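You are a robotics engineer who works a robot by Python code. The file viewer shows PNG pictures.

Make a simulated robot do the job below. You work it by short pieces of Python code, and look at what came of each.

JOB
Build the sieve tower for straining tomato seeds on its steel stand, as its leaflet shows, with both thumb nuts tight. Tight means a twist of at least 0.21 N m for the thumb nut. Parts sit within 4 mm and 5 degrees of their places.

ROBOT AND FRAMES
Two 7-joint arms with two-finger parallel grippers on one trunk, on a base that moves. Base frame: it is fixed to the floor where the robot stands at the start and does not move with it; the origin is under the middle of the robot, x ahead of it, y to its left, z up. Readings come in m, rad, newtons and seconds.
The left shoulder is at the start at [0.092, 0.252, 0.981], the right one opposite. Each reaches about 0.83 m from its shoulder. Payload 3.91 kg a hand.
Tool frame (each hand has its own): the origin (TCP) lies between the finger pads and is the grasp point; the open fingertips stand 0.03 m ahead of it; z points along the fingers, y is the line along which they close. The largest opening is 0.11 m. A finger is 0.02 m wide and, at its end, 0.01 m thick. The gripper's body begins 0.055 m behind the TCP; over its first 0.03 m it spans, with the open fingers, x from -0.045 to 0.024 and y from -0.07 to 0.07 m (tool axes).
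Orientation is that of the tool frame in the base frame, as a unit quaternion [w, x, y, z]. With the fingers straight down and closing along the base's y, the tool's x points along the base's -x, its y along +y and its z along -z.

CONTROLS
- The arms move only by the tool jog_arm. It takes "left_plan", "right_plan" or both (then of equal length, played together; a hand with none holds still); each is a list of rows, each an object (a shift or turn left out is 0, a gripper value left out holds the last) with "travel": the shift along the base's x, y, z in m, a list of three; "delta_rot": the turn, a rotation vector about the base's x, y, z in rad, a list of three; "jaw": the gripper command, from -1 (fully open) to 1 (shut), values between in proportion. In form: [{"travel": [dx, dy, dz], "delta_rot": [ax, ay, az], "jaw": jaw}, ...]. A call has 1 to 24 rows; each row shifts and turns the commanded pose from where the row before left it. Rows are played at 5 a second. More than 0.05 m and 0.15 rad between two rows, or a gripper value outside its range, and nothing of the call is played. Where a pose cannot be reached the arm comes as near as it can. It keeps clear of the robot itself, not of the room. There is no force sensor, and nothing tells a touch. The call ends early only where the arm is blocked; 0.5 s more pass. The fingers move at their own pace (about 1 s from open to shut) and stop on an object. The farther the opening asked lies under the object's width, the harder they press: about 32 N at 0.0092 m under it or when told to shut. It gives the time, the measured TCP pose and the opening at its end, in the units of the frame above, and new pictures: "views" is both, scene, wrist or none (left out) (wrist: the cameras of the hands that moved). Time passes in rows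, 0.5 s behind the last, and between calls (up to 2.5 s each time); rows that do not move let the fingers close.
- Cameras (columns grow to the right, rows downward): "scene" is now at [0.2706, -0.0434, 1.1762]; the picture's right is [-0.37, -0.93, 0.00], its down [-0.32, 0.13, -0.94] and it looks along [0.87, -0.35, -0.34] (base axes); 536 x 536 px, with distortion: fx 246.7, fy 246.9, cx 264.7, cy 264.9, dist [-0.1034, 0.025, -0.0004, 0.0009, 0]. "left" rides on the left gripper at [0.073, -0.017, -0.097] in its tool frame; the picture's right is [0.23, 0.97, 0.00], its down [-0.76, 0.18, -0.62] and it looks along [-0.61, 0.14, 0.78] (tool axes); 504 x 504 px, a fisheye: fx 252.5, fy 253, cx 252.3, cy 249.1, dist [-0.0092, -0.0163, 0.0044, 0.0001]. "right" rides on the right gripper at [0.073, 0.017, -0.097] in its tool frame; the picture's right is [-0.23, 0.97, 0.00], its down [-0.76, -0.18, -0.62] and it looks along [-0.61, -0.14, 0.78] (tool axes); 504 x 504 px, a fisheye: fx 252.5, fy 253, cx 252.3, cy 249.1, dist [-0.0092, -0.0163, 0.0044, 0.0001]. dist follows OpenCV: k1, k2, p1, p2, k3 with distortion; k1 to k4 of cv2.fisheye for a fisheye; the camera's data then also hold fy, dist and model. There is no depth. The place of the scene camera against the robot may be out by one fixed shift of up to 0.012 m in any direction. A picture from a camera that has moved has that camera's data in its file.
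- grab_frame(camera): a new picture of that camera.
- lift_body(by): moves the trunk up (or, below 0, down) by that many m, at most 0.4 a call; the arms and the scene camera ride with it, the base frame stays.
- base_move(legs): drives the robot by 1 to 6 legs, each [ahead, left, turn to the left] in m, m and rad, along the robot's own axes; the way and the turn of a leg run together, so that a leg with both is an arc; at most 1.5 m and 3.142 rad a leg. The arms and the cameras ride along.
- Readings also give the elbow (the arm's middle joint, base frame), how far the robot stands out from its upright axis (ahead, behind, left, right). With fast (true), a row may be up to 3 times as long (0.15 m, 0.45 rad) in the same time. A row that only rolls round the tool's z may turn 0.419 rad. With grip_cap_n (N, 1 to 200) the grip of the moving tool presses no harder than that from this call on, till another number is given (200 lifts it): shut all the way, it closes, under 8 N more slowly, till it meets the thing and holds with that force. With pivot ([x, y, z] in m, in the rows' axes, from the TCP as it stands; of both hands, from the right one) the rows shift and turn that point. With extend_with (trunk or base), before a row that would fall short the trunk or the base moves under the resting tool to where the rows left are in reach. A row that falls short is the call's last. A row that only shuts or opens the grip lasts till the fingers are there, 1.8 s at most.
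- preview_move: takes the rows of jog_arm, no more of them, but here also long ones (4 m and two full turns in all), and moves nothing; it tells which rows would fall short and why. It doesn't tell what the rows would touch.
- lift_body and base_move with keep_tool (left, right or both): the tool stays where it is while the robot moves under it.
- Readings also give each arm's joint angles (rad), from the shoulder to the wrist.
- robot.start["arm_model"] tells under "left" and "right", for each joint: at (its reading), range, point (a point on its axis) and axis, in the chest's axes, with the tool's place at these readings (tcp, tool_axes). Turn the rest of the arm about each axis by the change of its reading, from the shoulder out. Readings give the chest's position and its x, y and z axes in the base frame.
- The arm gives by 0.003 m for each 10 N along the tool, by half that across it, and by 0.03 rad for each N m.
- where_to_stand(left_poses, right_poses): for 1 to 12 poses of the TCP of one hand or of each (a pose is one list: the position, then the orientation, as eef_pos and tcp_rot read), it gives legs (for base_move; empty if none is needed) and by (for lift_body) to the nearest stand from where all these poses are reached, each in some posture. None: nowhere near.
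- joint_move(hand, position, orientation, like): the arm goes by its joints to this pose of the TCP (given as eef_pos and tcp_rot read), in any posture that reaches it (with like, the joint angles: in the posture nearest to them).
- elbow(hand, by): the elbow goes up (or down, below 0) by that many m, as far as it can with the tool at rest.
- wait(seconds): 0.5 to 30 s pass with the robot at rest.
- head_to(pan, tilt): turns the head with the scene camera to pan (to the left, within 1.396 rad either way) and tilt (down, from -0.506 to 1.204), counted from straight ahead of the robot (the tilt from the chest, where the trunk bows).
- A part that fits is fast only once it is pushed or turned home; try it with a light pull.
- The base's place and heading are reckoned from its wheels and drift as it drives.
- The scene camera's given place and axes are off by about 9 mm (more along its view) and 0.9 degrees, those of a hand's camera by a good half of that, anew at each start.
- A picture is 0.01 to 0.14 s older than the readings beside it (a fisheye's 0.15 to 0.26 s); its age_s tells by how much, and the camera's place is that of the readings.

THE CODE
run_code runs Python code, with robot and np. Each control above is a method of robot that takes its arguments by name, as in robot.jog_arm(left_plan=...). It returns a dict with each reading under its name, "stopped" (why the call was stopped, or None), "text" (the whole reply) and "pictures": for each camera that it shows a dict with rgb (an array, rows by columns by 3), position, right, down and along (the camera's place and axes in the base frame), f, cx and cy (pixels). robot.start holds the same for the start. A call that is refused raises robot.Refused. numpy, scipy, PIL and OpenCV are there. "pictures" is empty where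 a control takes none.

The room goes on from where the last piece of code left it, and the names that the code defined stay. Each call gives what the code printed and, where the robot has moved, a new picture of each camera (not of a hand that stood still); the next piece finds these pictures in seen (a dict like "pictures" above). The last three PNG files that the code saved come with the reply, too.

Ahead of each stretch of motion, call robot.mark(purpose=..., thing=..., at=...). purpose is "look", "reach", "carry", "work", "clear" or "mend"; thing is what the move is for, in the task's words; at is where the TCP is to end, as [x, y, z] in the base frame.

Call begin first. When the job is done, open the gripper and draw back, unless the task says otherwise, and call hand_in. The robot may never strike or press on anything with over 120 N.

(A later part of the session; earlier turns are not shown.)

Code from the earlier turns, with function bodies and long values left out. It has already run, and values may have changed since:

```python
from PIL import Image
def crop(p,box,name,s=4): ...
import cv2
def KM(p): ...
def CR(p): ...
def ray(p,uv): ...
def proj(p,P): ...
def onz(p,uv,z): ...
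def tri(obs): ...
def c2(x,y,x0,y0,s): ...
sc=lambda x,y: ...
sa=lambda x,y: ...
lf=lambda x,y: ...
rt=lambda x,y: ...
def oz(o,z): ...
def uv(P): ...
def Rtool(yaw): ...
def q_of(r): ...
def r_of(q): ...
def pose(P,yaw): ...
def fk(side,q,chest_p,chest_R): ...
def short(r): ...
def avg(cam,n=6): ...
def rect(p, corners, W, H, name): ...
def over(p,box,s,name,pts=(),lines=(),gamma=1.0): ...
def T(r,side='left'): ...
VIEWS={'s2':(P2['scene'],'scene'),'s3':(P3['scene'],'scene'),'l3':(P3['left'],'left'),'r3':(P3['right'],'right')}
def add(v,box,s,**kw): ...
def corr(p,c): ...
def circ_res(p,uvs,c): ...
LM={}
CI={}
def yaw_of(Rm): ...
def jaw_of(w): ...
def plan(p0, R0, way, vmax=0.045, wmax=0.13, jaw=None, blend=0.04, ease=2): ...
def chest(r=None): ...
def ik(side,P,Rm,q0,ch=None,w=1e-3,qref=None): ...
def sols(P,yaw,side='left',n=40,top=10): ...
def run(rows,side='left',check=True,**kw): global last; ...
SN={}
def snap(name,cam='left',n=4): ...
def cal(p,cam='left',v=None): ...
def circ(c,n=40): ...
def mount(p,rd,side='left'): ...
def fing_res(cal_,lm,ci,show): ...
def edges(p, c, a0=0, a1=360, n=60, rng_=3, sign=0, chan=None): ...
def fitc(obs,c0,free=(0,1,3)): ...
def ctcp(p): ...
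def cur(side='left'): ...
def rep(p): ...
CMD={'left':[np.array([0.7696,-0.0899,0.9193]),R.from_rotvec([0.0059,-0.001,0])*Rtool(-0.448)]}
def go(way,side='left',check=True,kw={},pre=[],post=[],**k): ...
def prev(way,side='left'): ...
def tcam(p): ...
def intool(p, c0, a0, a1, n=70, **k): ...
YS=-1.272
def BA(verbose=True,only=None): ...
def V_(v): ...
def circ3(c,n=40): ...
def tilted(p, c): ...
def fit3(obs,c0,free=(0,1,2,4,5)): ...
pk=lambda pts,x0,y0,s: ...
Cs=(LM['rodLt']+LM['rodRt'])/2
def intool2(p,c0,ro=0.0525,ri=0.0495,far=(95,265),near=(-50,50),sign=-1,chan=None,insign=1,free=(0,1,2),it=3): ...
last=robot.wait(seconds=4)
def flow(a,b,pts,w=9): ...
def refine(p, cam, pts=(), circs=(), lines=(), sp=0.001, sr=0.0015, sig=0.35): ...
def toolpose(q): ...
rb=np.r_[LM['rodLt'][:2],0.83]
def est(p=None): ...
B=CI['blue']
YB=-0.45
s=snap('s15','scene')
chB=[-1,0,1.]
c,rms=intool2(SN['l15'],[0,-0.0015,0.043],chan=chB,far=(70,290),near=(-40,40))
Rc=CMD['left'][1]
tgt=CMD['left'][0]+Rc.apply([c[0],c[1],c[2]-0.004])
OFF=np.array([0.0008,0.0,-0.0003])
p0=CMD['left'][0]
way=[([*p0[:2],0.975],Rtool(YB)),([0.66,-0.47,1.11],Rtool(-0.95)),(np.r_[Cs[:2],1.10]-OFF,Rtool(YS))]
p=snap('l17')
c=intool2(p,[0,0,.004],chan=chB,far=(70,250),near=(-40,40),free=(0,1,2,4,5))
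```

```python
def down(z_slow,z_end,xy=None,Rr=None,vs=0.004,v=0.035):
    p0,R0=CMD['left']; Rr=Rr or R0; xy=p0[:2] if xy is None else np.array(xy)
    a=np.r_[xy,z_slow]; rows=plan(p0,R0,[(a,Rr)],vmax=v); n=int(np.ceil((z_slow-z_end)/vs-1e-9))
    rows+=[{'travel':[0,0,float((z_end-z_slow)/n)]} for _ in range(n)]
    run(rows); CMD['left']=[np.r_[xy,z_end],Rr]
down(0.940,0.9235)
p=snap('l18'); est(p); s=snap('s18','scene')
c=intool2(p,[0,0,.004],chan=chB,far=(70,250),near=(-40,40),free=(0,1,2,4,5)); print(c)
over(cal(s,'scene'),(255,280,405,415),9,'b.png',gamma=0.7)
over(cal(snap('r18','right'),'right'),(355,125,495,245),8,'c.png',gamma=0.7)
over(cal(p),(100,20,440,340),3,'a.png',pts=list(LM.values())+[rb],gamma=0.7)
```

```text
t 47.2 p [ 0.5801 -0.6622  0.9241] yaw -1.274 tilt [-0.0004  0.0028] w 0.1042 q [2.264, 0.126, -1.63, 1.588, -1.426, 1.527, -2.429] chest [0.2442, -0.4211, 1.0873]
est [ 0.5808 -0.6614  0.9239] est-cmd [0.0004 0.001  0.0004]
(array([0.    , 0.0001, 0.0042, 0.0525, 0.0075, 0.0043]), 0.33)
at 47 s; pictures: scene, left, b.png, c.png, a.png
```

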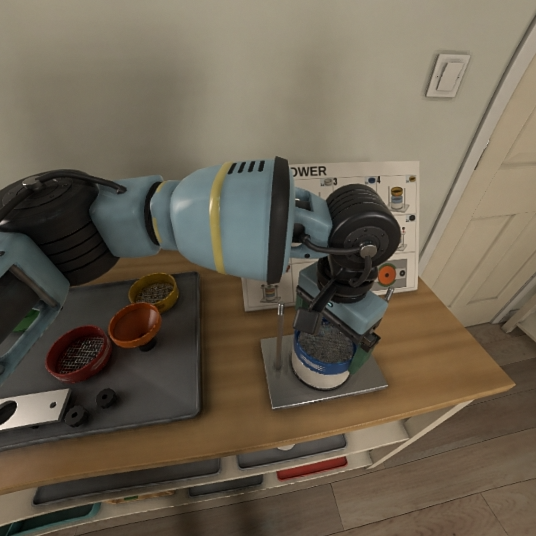

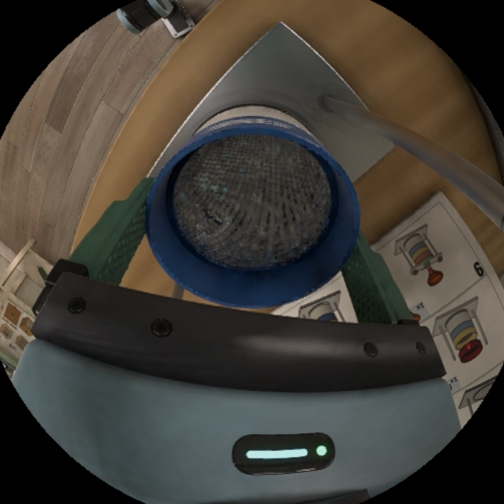

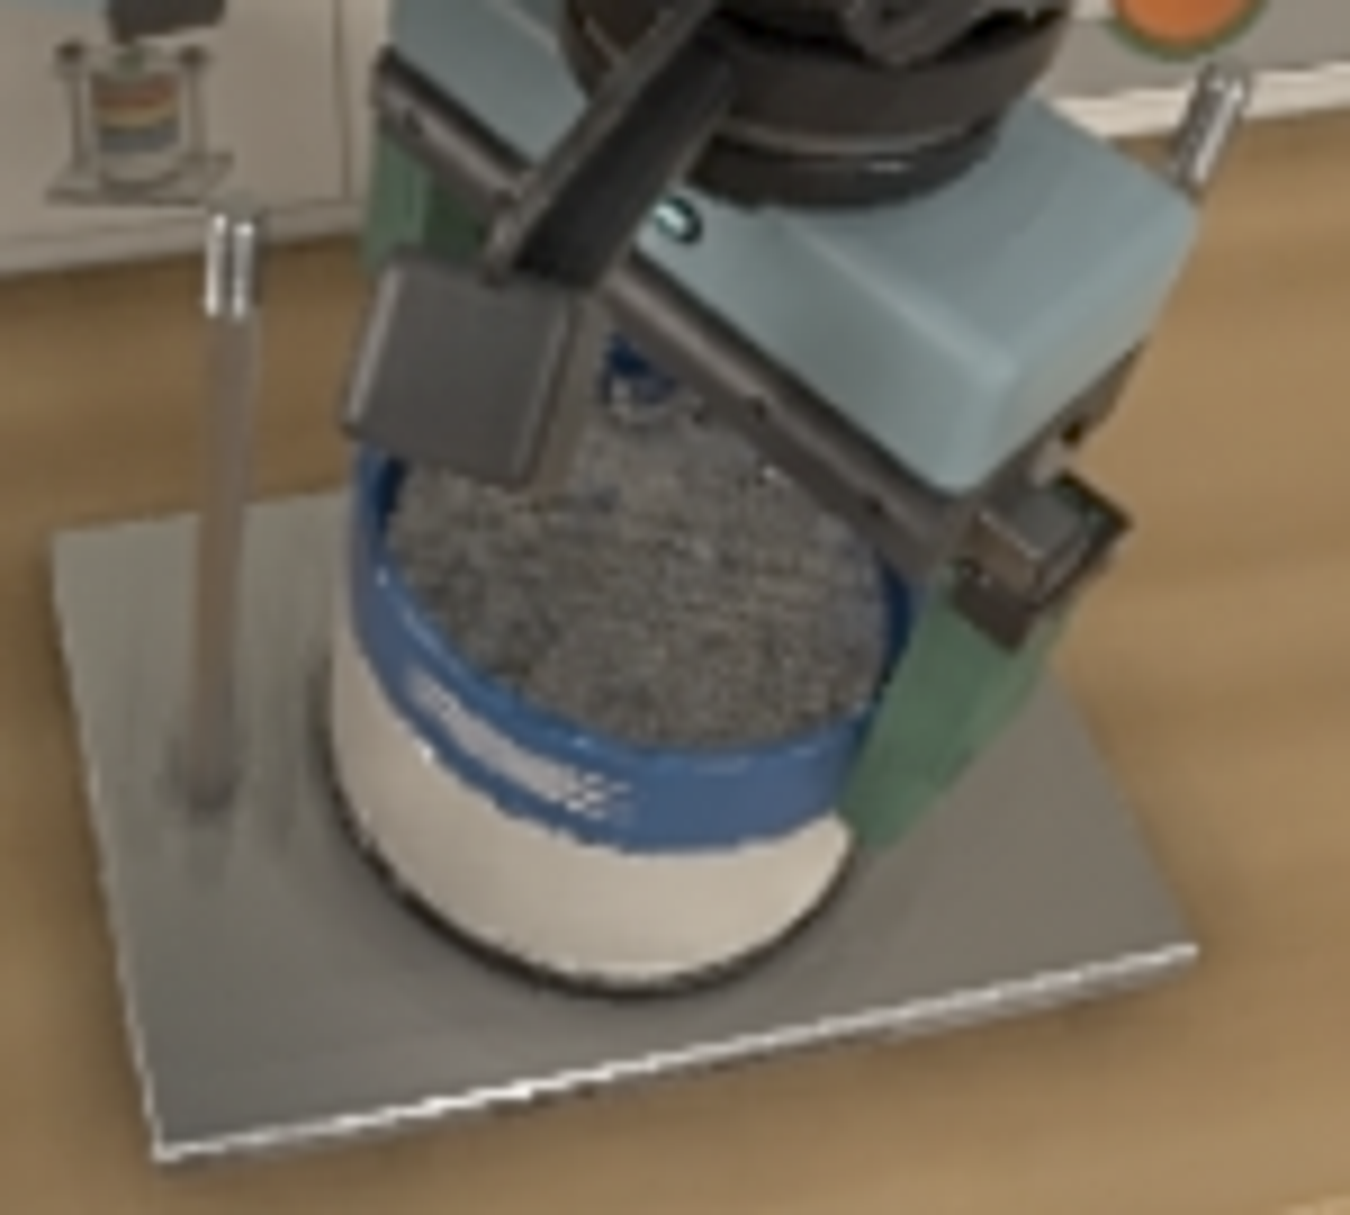

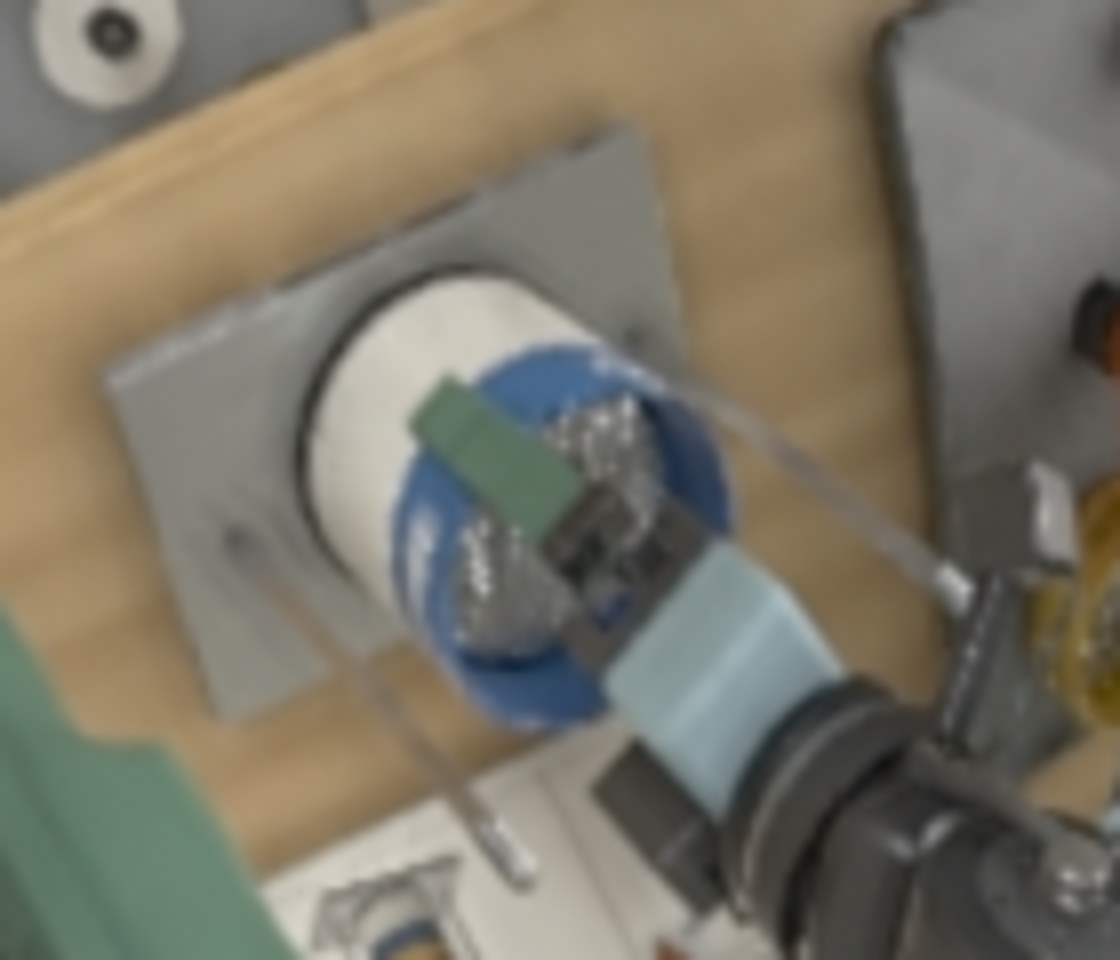

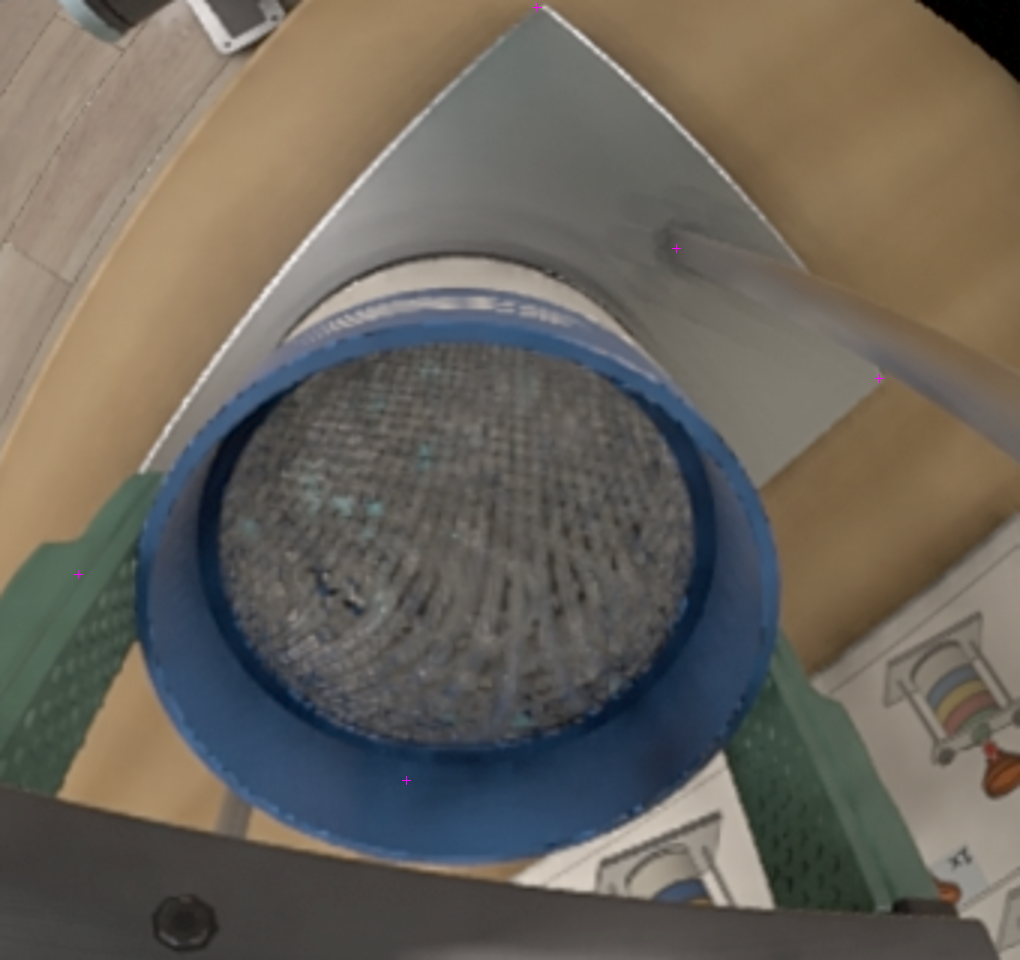

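```python
go([(CMD['left'][0]+[0,0,-0.004],CMD['left'][1])],vmax=0.003)
p=snap('l19'); est(p); s=snap('s19','scene')
c=intool2(p,[0,0,.004],chan=chB,far=(70,250),near=(-40,40),free=(0,1,2,4,5)); print(c)
def strip(keys,box,s,name,gamma=.7):
    ims=[Image.fromarray((255*(SN[k]['rgb']/255.)**gamma).astype(np.uint8)).crop(box) for k in keys]; w,h=ims[0].size
    im=Image.new('RGB',(int(w*s)*len(ims),int(h*s)))
    for i,x in enumerate(ims): im.paste(x.resize((int(w*s),int(h*s)),Image.BICUBIC),(i*int(w*s),0))
    im.save(name)
strip(['s15','s18','s19'],(285,335,360,400),7,'a.png')
```

```text
t 48.1 p [ 0.58   -0.6623  0.9239] yaw -1.271 tilt [-0.0012 -0.0016] w 0.1042 q [2.264, 0.124, -1.63, 1.59, -1.429, 1.527, -2.429] chest [0.2439, -0.4209, 1.0873]
est [ 0.5805 -0.6619  0.9243] est-cmd [0.     0.0005 0.0048]
(array([0.    , 0.0001, 0.0042, 0.0525, 0.0074, 0.0037]), 0.36)
at 48 s; pictures: scene, a.png
```

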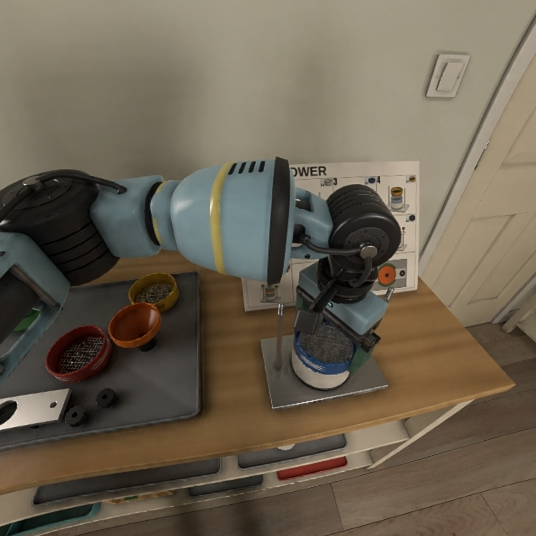

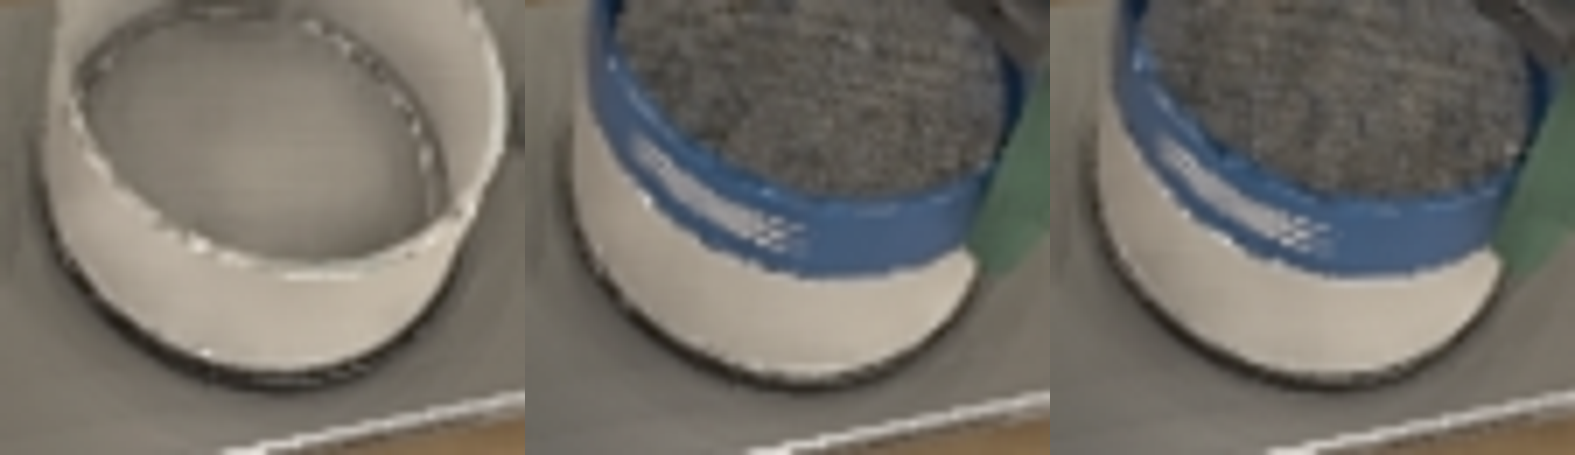

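```python
def release_to(thing,way,nxt,at,up=0.004,jaw=-1.0,**k):
    robot.mark(purpose='clear',thing=thing,at=[float(x) for x in way[0][0]])
    go([(CMD['left'][0]+[0,0,up],CMD['left'][1])],jaw=jaw,post=[{}])
    robot.mark(purpose='reach',thing=nxt,at=[float(x) for x in at])
    go(way,**k)
Y=CI['yel']; YY=-0.65; OFFT=np.array([0.001,0.0015,0.0005])
release_to('blue sieve',[([*CMD['left'][0][:2],1.08],Rtool(YS)),([0.69,-0.48,1.075],Rtool(-0.95)),([*Y[:2],0.975],Rtool(YY)),(np.r_[Y[:2],0.902]-OFFT,Rtool(YY))],'yellow sieve',[*Y[:2],0.865],blend=0.03,vmax=0.04,post=[{}])
p=snap('l20'); est(p); s=snap('s20','scene')
chY=[1,0.5,-1.5]
c,rms=intool2(p,[0,0,0.042],chan=chY,far=(70,290),near=(-40,40),it=4); print(c,rms)
over(tcam(p),(0,0,504,380),3,'a.png',lines=[circ3(c)],gamma=0.7)
over(cal(s,'scene'),(255,280,405,415),7,'b.png',lines=[circ([*Cs[:2],.920,.0525])],gamma=0.7)
```

```text
t 48.8 p [ 0.5809 -0.6608  0.9234] yaw -1.271 tilt [-0.0012 -0.0016] w 0.1102 q [2.264, 0.127, -1.63, 1.593, -1.429, 1.527, -2.428] chest [0.2442, -0.4212, 1.0873]
t 53.2 p [ 0.8513 -0.3875  0.9004] yaw -0.647 tilt [-0.0006  0.0044] w 0.1102 q [2.222, 0.911, -1.662, 1.555, -1.506, 1.559, -2.62] chest [0.2444, -0.4223, 1.0827]
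est [ 0.8516 -0.3873  0.9002] est-cmd [ 0.0001  0.     -0.0013]
[0.0004 0.0006 0.0393 0.0525 0.     0.    ] 0.18
at 53 s; pictures: scene, left, a.png, b.png
```

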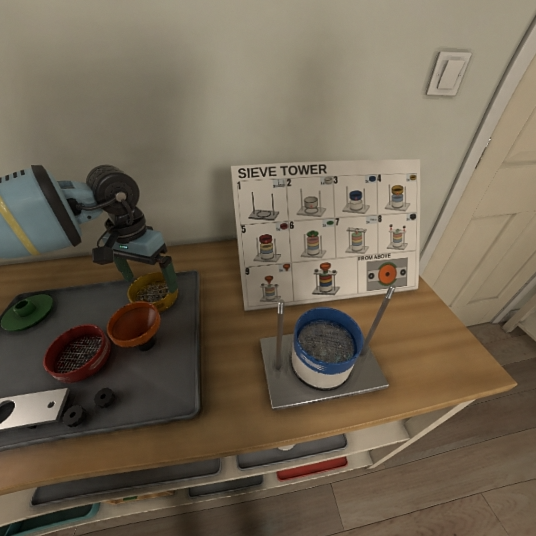

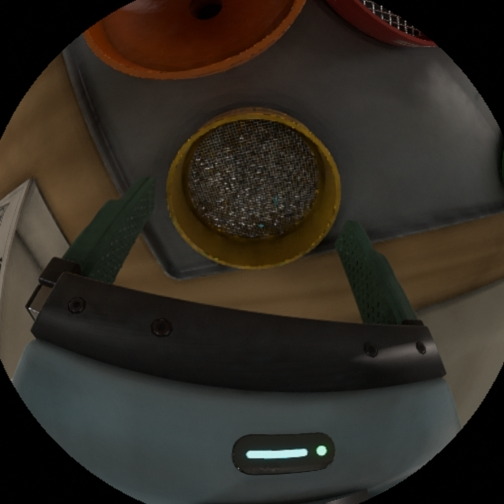

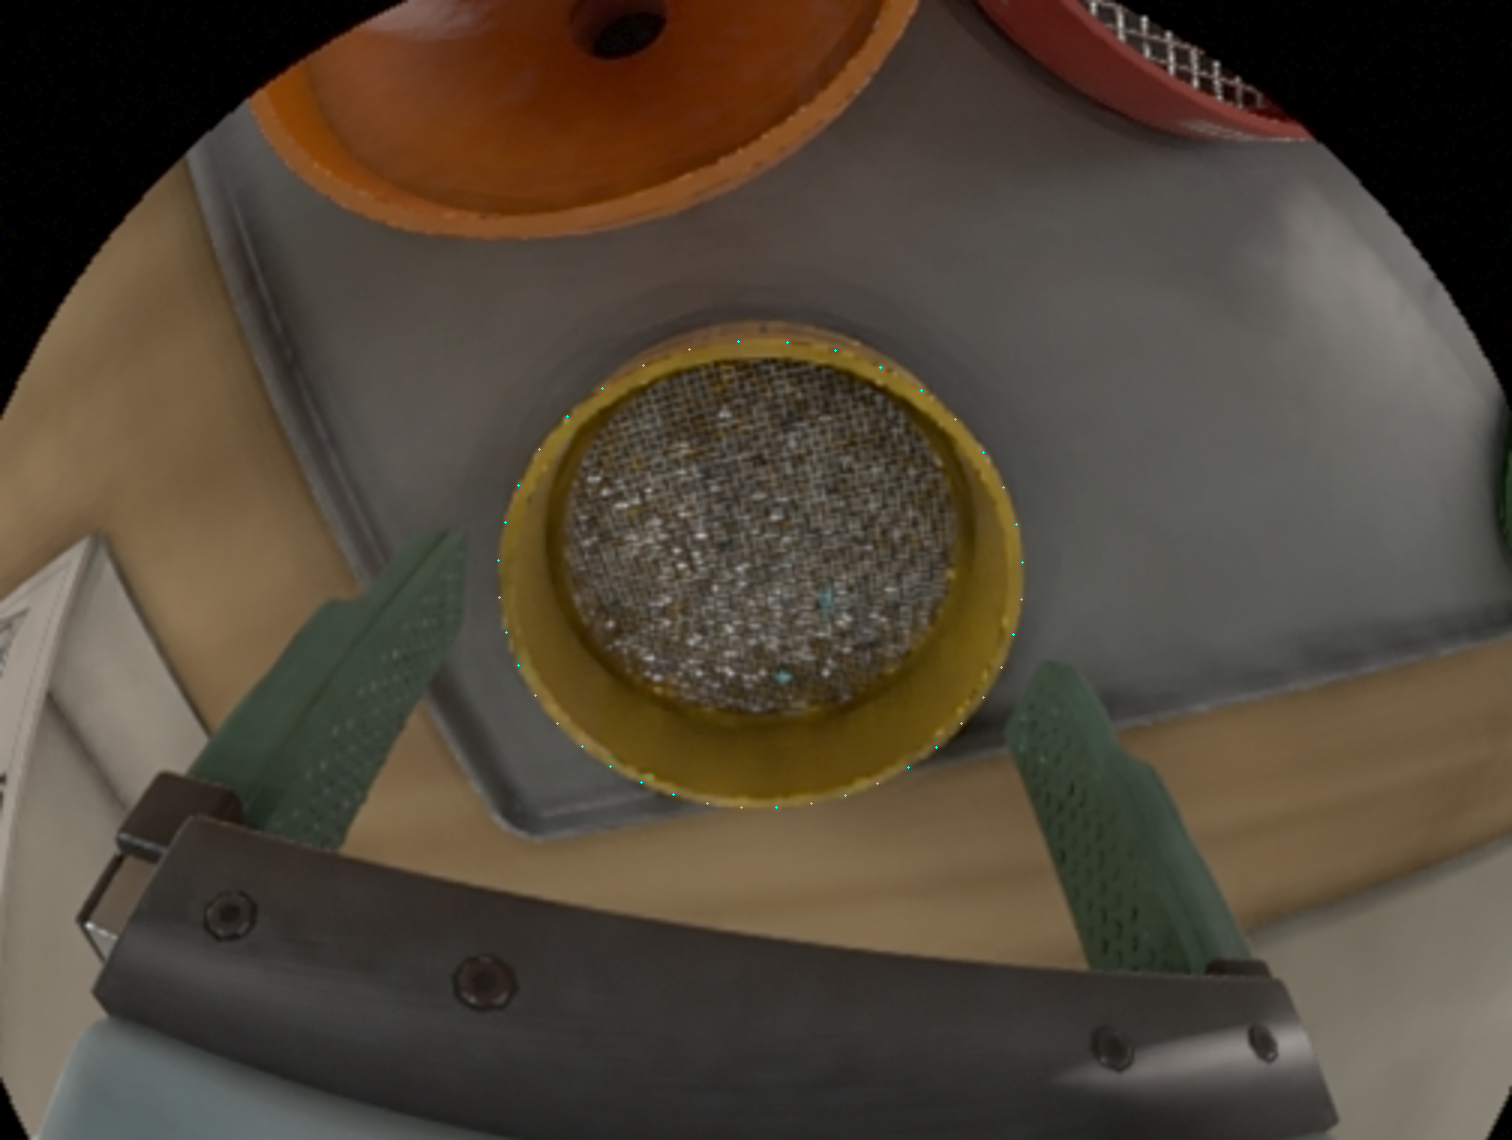

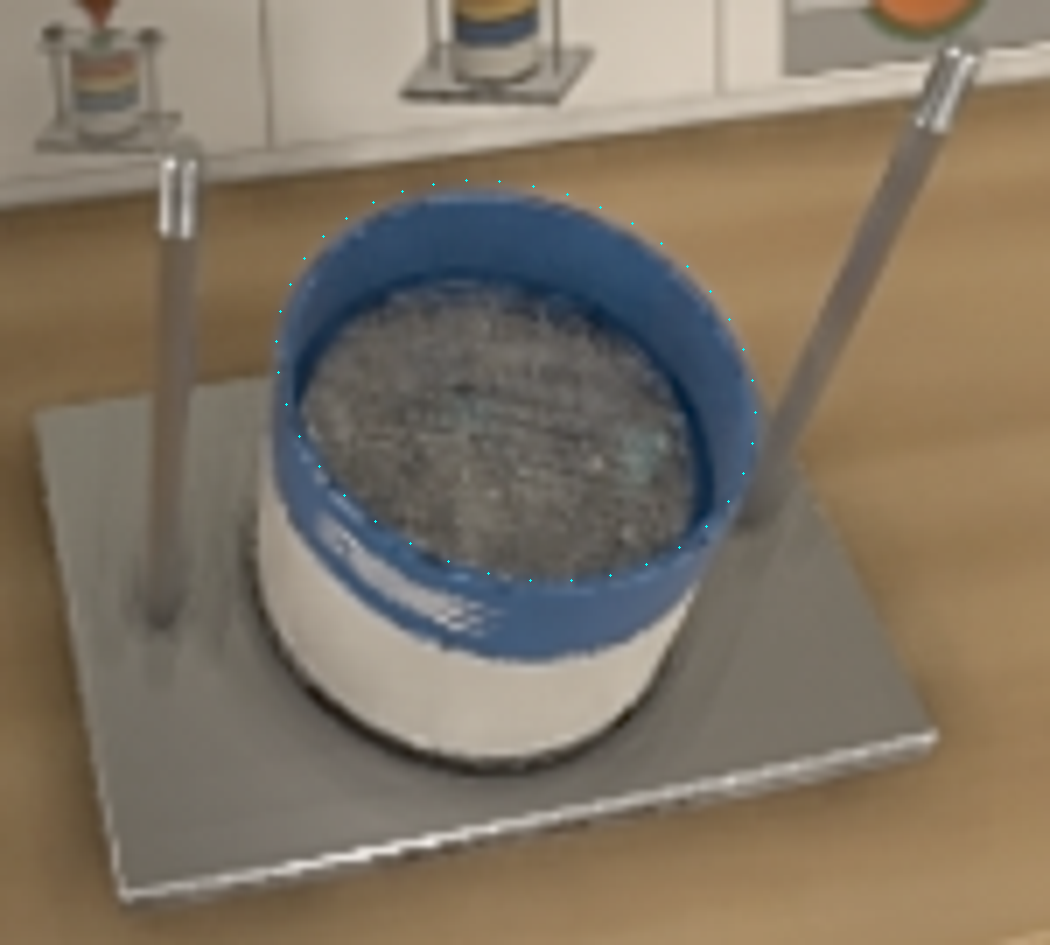

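```python
def track(ref,p,names,w=5):
    # follow landmarks from a calibrated view into a nearly equal picture
    g=lambda p:cv2.cvtColor(p['rgb'],cv2.COLOR_RGB2GRAY); q=V_(ref); u0=proj(q,[LM[k] for k in names]).astype(np.float32)
    u1=proj(cal(p,VIEWS[ref][1]),[LM[k] for k in names]).astype(np.float32)
    n,st,_=cv2.calcOpticalFlowPyrLK(g(q),g(p),u0.reshape(-1,1,2),u1.reshape(-1,1,2).copy(),winSize=(2*w+1,2*w+1),maxLevel=0,flags=cv2.OPTFLOW_USE_INITIAL_FLOW)
    return [(LM[k],n[i,0]) for i,k in enumerate(names)]
def sref(p,names=('stFL','stFR','stBL','rodLt','rodRt','trBR')): return refine(p,'scene',pts=track('s3',p,names))
def rref(p,names=('stFL','stFR','stBR','rodRt')): return refine(p,'right',pts=track('r3',p,names))
def toprim(s,r,z,chan,free=(0,1)):
    qs=sref(s); qr=rref(r); c=np.array([*Cs[:2],z,.0525])
    for i in range(3):
        o=[(qs,edges(qs,c,-130,60,50,sign=-1,chan=chan)),(qr,edges(qr,c,-60,110,40,sign=-1,chan=chan,rng_=2))]
        c,rms=fitc(o,c,free=free)
    return c,rms
r20=snap('r20','right')
print(toprim(SN['s20'],r20,0.920,chB),toprim(SN['s20'],r20,0.920,chB,free=(0,1,2)))
Rc=CMD['left'][1]; tgt=CMD['left'][0]+Rc.apply([c[0],c[1],c[2]-0.004]); print(tgt)
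go([(tgt,Rc)],vmax=0.016,post=[{}])
run([{'jaw':1.0}]); p=snap('l21'); est(p)
c=intool2(p,[0,0,.004],chan=chY,far=(70,250),near=(-40,40),free=(0,1,2,4,5)); print(c)
```

```text
refine [-0.0009 -0.      0.0002  0.0012  0.0009  0.0007] rms 1.9459999999999997
refine [-0.0002 -0.0008  0.0018 -0.     -0.0034 -0.0007] rms 42.717499999999994
refine [-0.0009 -0.      0.0002  0.0012  0.0009  0.0007] rms 1.9459999999999997
refine [-0.0002 -0.0008  0.0018 -0.     -0.0034 -0.0007] rms 42.717499999999994
(array([ 0.5788, -0.661 ,  0.92  ,  0.0525]), 0.61) (array([ 0.5817, -0.6633,  0.9158,  0.0525]), 0.23)
[ 0.8516 -0.3866  0.8662]
t 54.7 p [ 0.8517 -0.3849  0.8654] yaw -0.647 tilt [-0.0006  0.0044] w 0.1102 q [2.162, 0.911, -1.674, 1.552, -1.541, 1.499, -2.623] chest [0.2445, -0.4223, 1.0826]
t 55.7 p [ 0.8515 -0.3852  0.8653] yaw -0.647 tilt [-0.0006  0.0044] w 0.1033 q [2.161, 0.911, -1.674, 1.553, -1.541, 1.499, -2.623] chest [0.2445, -0.4223, 1.0826]
est [ 0.8523 -0.3856  0.8656] est-cmd [ 0.0007  0.0011 -0.0006]
(array([ 0.0012,  0.0002,  0.0056,  0.0525,  0.0004, -0.0061]), 0.51)
at 56 s; pictures: scene, left
```

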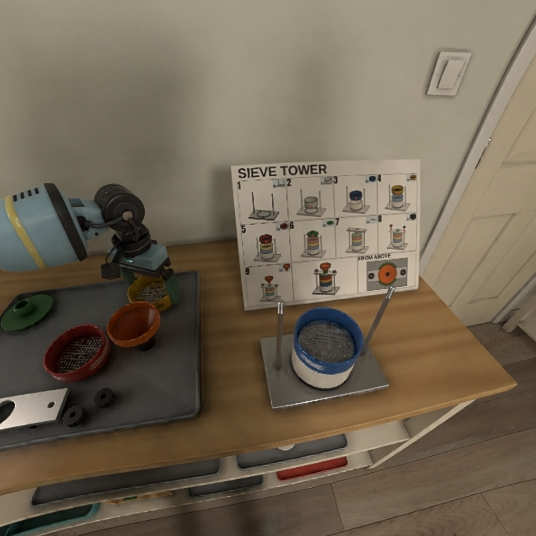

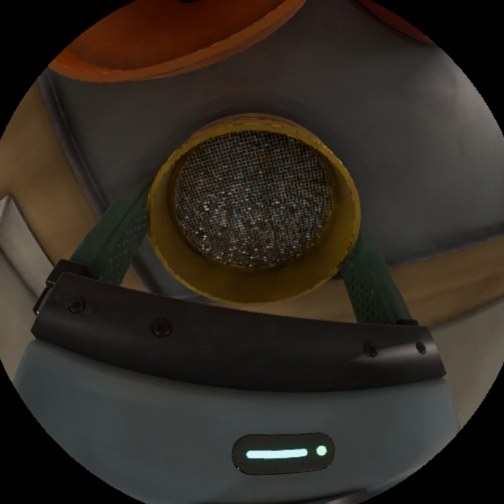

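```python
CXY=np.array([0.5805,-0.6624])
robot.mark(purpose='carry',thing='yellow sieve',at=[*Cs[:2],0.957])
p0=CMD['left'][0]; xy=CXY-Rtool(YS).apply([0.0012,0.0002,0])[:2]
way=[([*p0[:2],0.99],Rtool(YY)),([0.68,-0.49,1.11],Rtool(-1.0)),(np.r_[xy,1.10],Rtool(YS))]
go(way,blend=0.05,vmax=0.033,ease=3)
p=snap('l22'); est(p)
c=intool2(p,[0,0,.005],chan=chY,far=(70,250),near=(-40,40),free=(0,1,2,4,5)); print(c)
assert last['left_grip_width']>0.1 and np.hypot(*c[0][:2])<0.0025
xy=CXY-Rtool(YS).apply([c[0][0],c[0][1],0])[:2]
down(0.972,0.9565,xy)
p=snap('l23'); est(p); s=snap('s23','scene')
print(intool2(p,[0,0,.005],chan=chY,far=(70,250),near=(-40,40),free=(0,1,2,4,5)))
over(cal(s,'scene'),(255,280,405,415),8,'b.png',gamma=0.7)
over(cal(snap('r23','right'),'right'),(355,125,495,245),8,'c.png',gamma=0.7)
```

```text
t 60.0 p [ 0.582  -0.6632  1.1001] yaw -1.270 tilt [0.004 0.002] w 0.1033 q [2.536, 0.068, -1.445, 1.346, -1.19, 1.803, -2.536] chest [0.2444, -0.4225, 1.0831]
est [ 0.5821 -0.6631  1.1006] est-cmd [0.0015 0.0005 0.0006]
(array([ 0.0012, -0.0001,  0.0056,  0.0525,  0.0015, -0.0008]), 0.46)
t 62.4 p [ 0.5819 -0.6629  0.9568] yaw -1.274 tilt [0.0012 0.0016] w 0.1033 q [2.344, 0.119, -1.604, 1.56, -1.351, 1.567, -2.45] chest [0.2441, -0.4216, 1.0815]
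est [ 0.5819 -0.6625  0.9574] est-cmd [0.0009 0.0011 0.0009]
(array([ 0.0012,  0.0002,  0.0056,  0.0525,  0.0026, -0.0032]), 0.5)
at 62 s; pictures: scene, left, b.png, c.png
```

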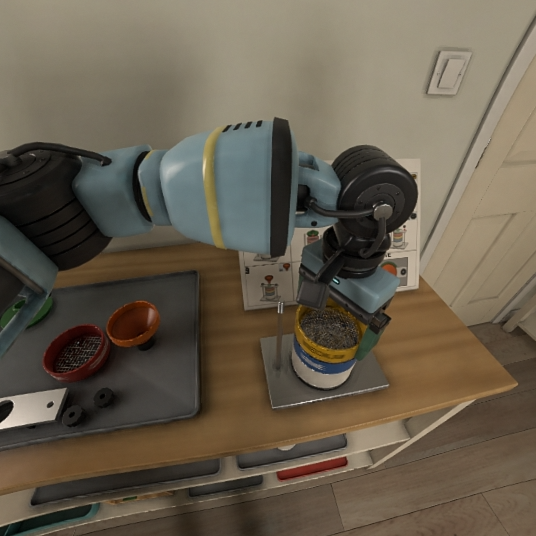

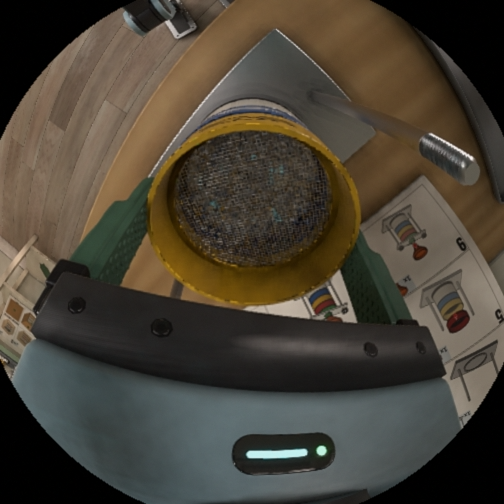

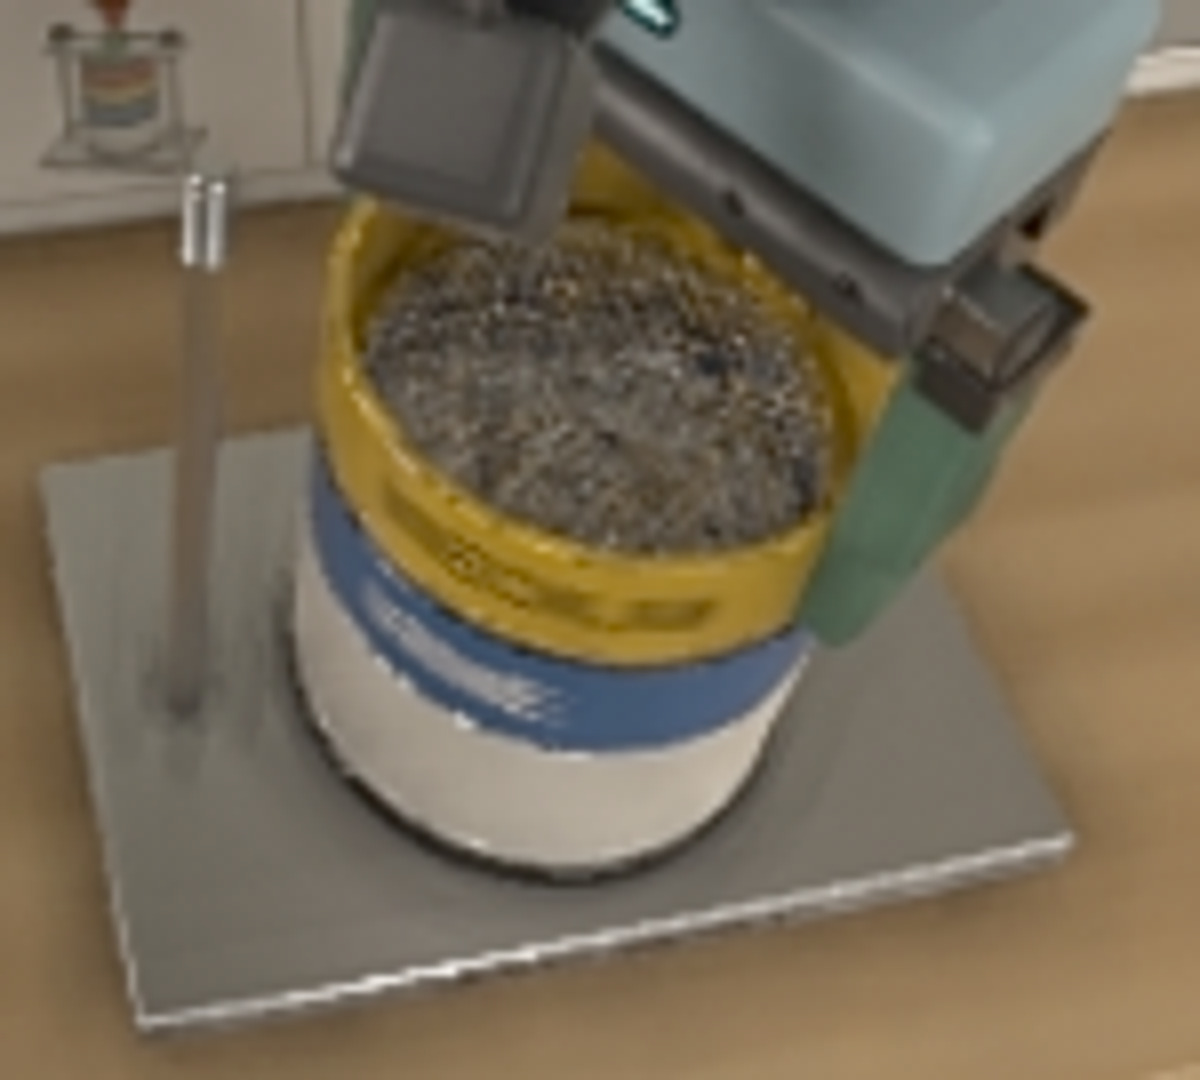

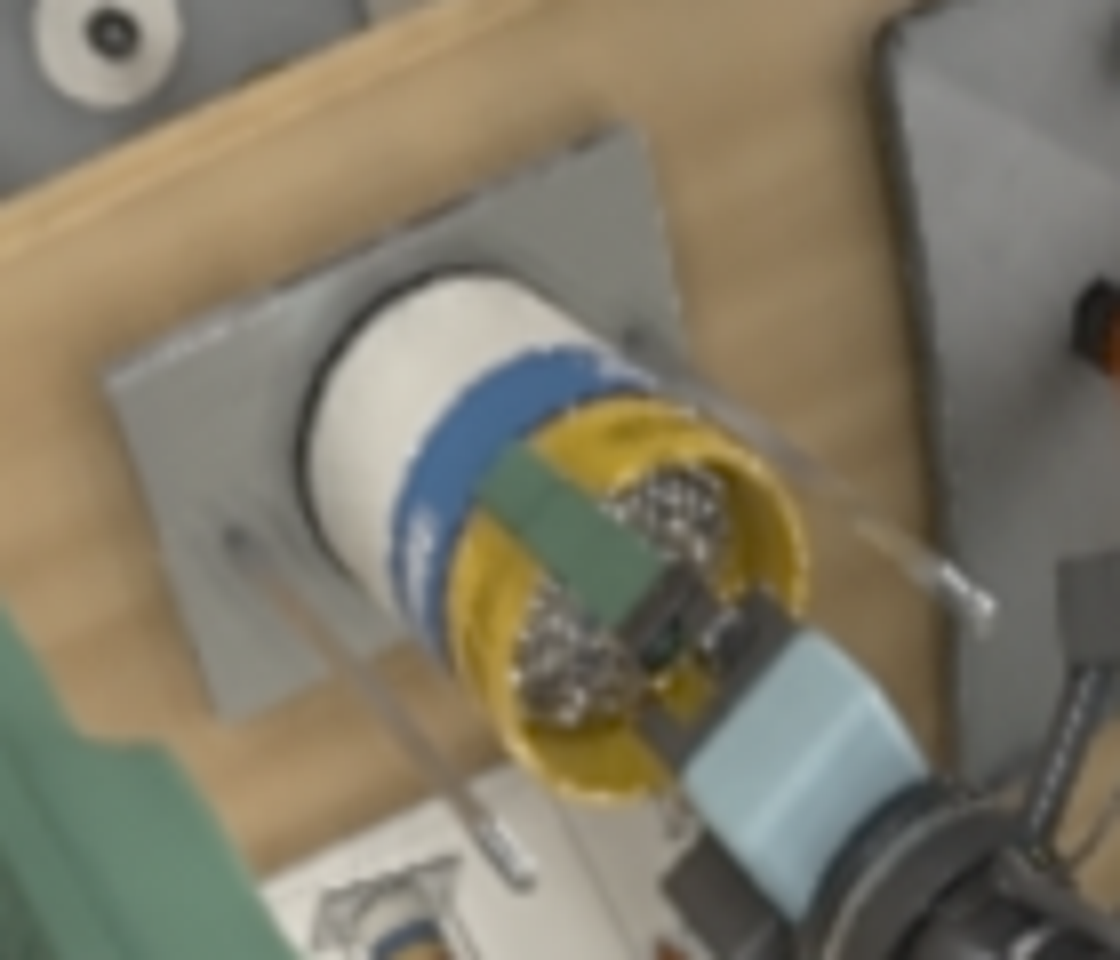

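```python
go([(CMD['left'][0]+[0,0,-0.006],CMD['left'][1])],vmax=0.003)
p=snap('l24'); est(p); s=snap('s24','scene')
print(intool2(p,[0,0,.005],chan=chY,far=(70,250),near=(-40,40),free=(0,1,2,4,5)))
strip(['s23','s24'],(285,305,370,400),9,'a.png')
```

```text
t 63.4 p [ 0.581  -0.6631  0.9549] yaw -1.273 tilt [0.0008 0.0044] w 0.1033 q [2.339, 0.122, -1.606, 1.564, -1.354, 1.562, -2.449] chest [0.2437, -0.4213, 1.0816]
est [ 0.5813 -0.6628  0.955 ] est-cmd [0.0004 0.0007 0.0045]
(array([ 0.0012,  0.0002,  0.0057,  0.0525,  0.0035, -0.0041]), 0.32)
at 63 s; pictures: scene, left, a.png
```

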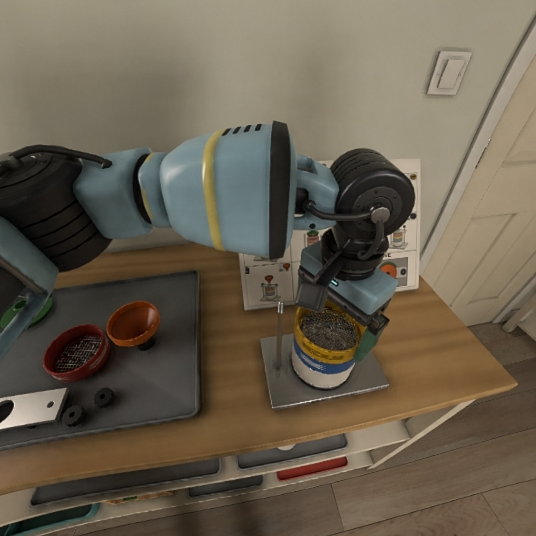

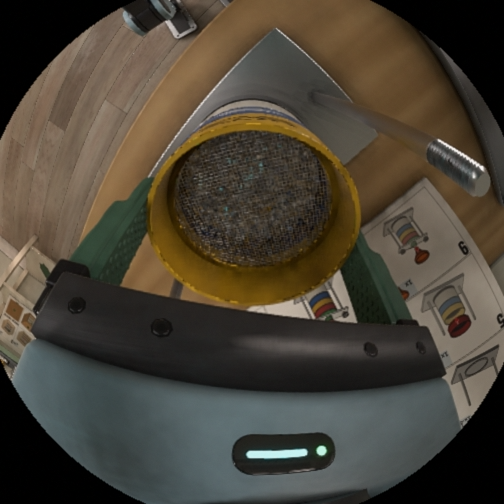

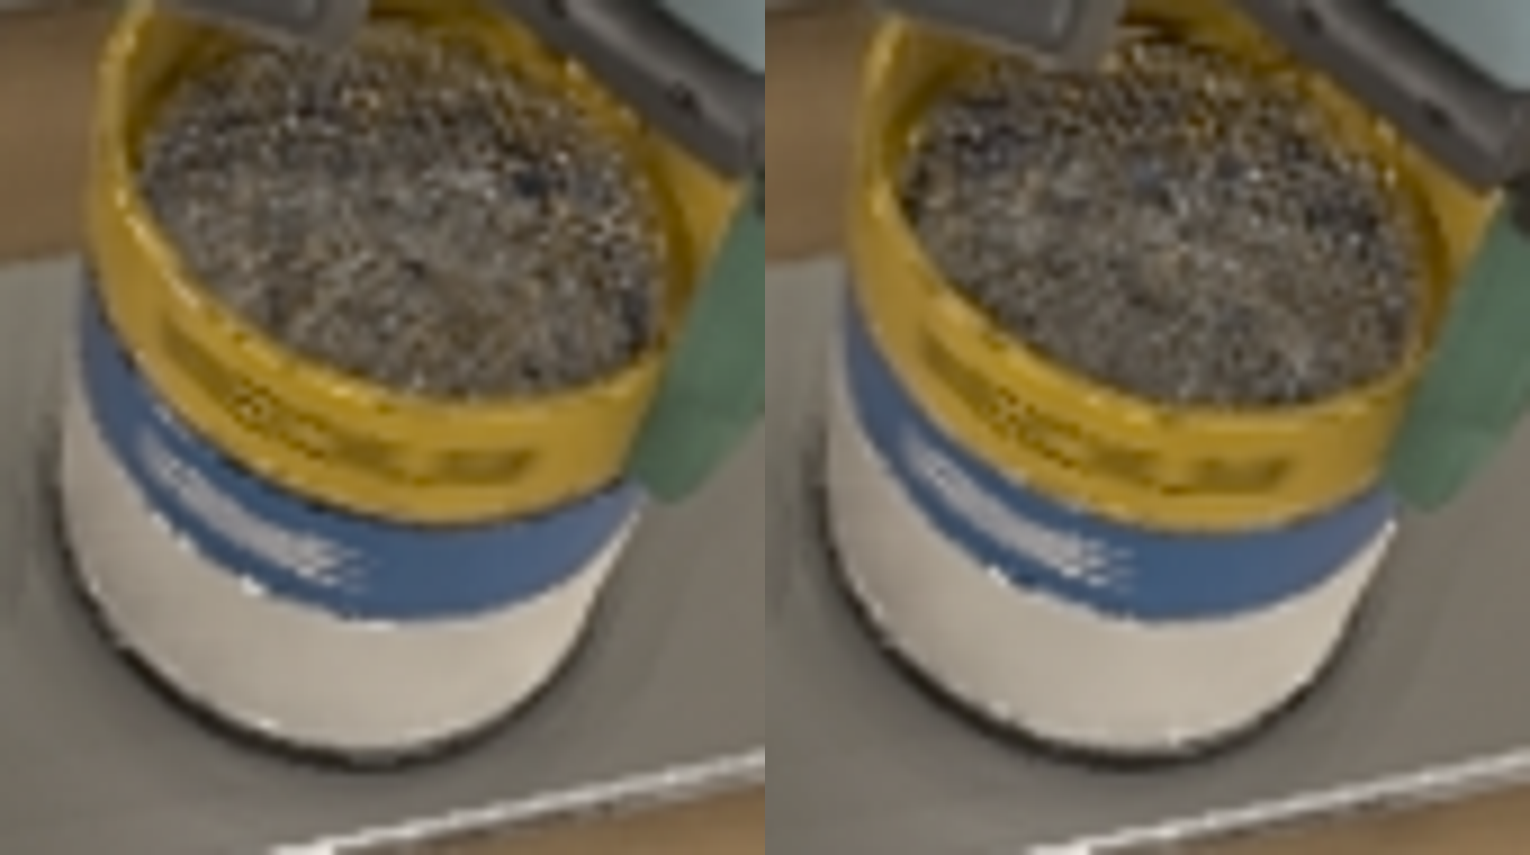

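```python
Rd=CI['red']; YR=-0.6; OFFT=np.array([0.0007,0.001,0.0])
way=[([*CMD['left'][0][:2],1.08],Rtool(YS)),([0.64,-0.48,1.075],Rtool(-0.95)),([*Rd[:2],0.975],Rtool(YR)),(np.r_[Rd[:2],0.903]-OFFT,Rtool(YR))]
prev(way+[(np.r_[Rd[:2],0.865],Rtool(YR))])
release_to('yellow sieve',way,'red sieve',[*Rd[:2],0.865],blend=0.03,vmax=0.04,post=[{}])
p=snap('l25'); est(p); s=snap('s25','scene')
chR=[1.5,-1,-0.5]
c,rms=intool2(p,[0,0,0.042],chan=chR,far=(70,290),near=(-40,40),it=4); print(c,rms)
over(tcam(p),(0,0,504,380),3,'a.png',lines=[circ3(c)],gamma=0.7)
```

```text
every row is in reach
t 64.0 p [ 0.5809 -0.663   0.9554] yaw -1.273 tilt [0.0008 0.0044] w 0.1102 q [2.339, 0.124, -1.604, 1.566, -1.354, 1.564, -2.449] chest [0.244, -0.4215, 1.0815]
t 68.3 p [ 0.7371 -0.2441  0.9025] yaw -0.601 tilt [0.0044 0.0007] w 0.1102 q [2.225, 1.454, -1.618, 2.166, -1.532, 1.613, -2.503] chest [0.243, -0.4216, 1.0818]
est [ 0.7369 -0.2443  0.9018] est-cmd [ 0.001   0.001  -0.0012]
[0.0003 0.0002 0.0412 0.0525 0.     0.    ] 0.29
at 68 s; pictures: scene, left, a.png
```

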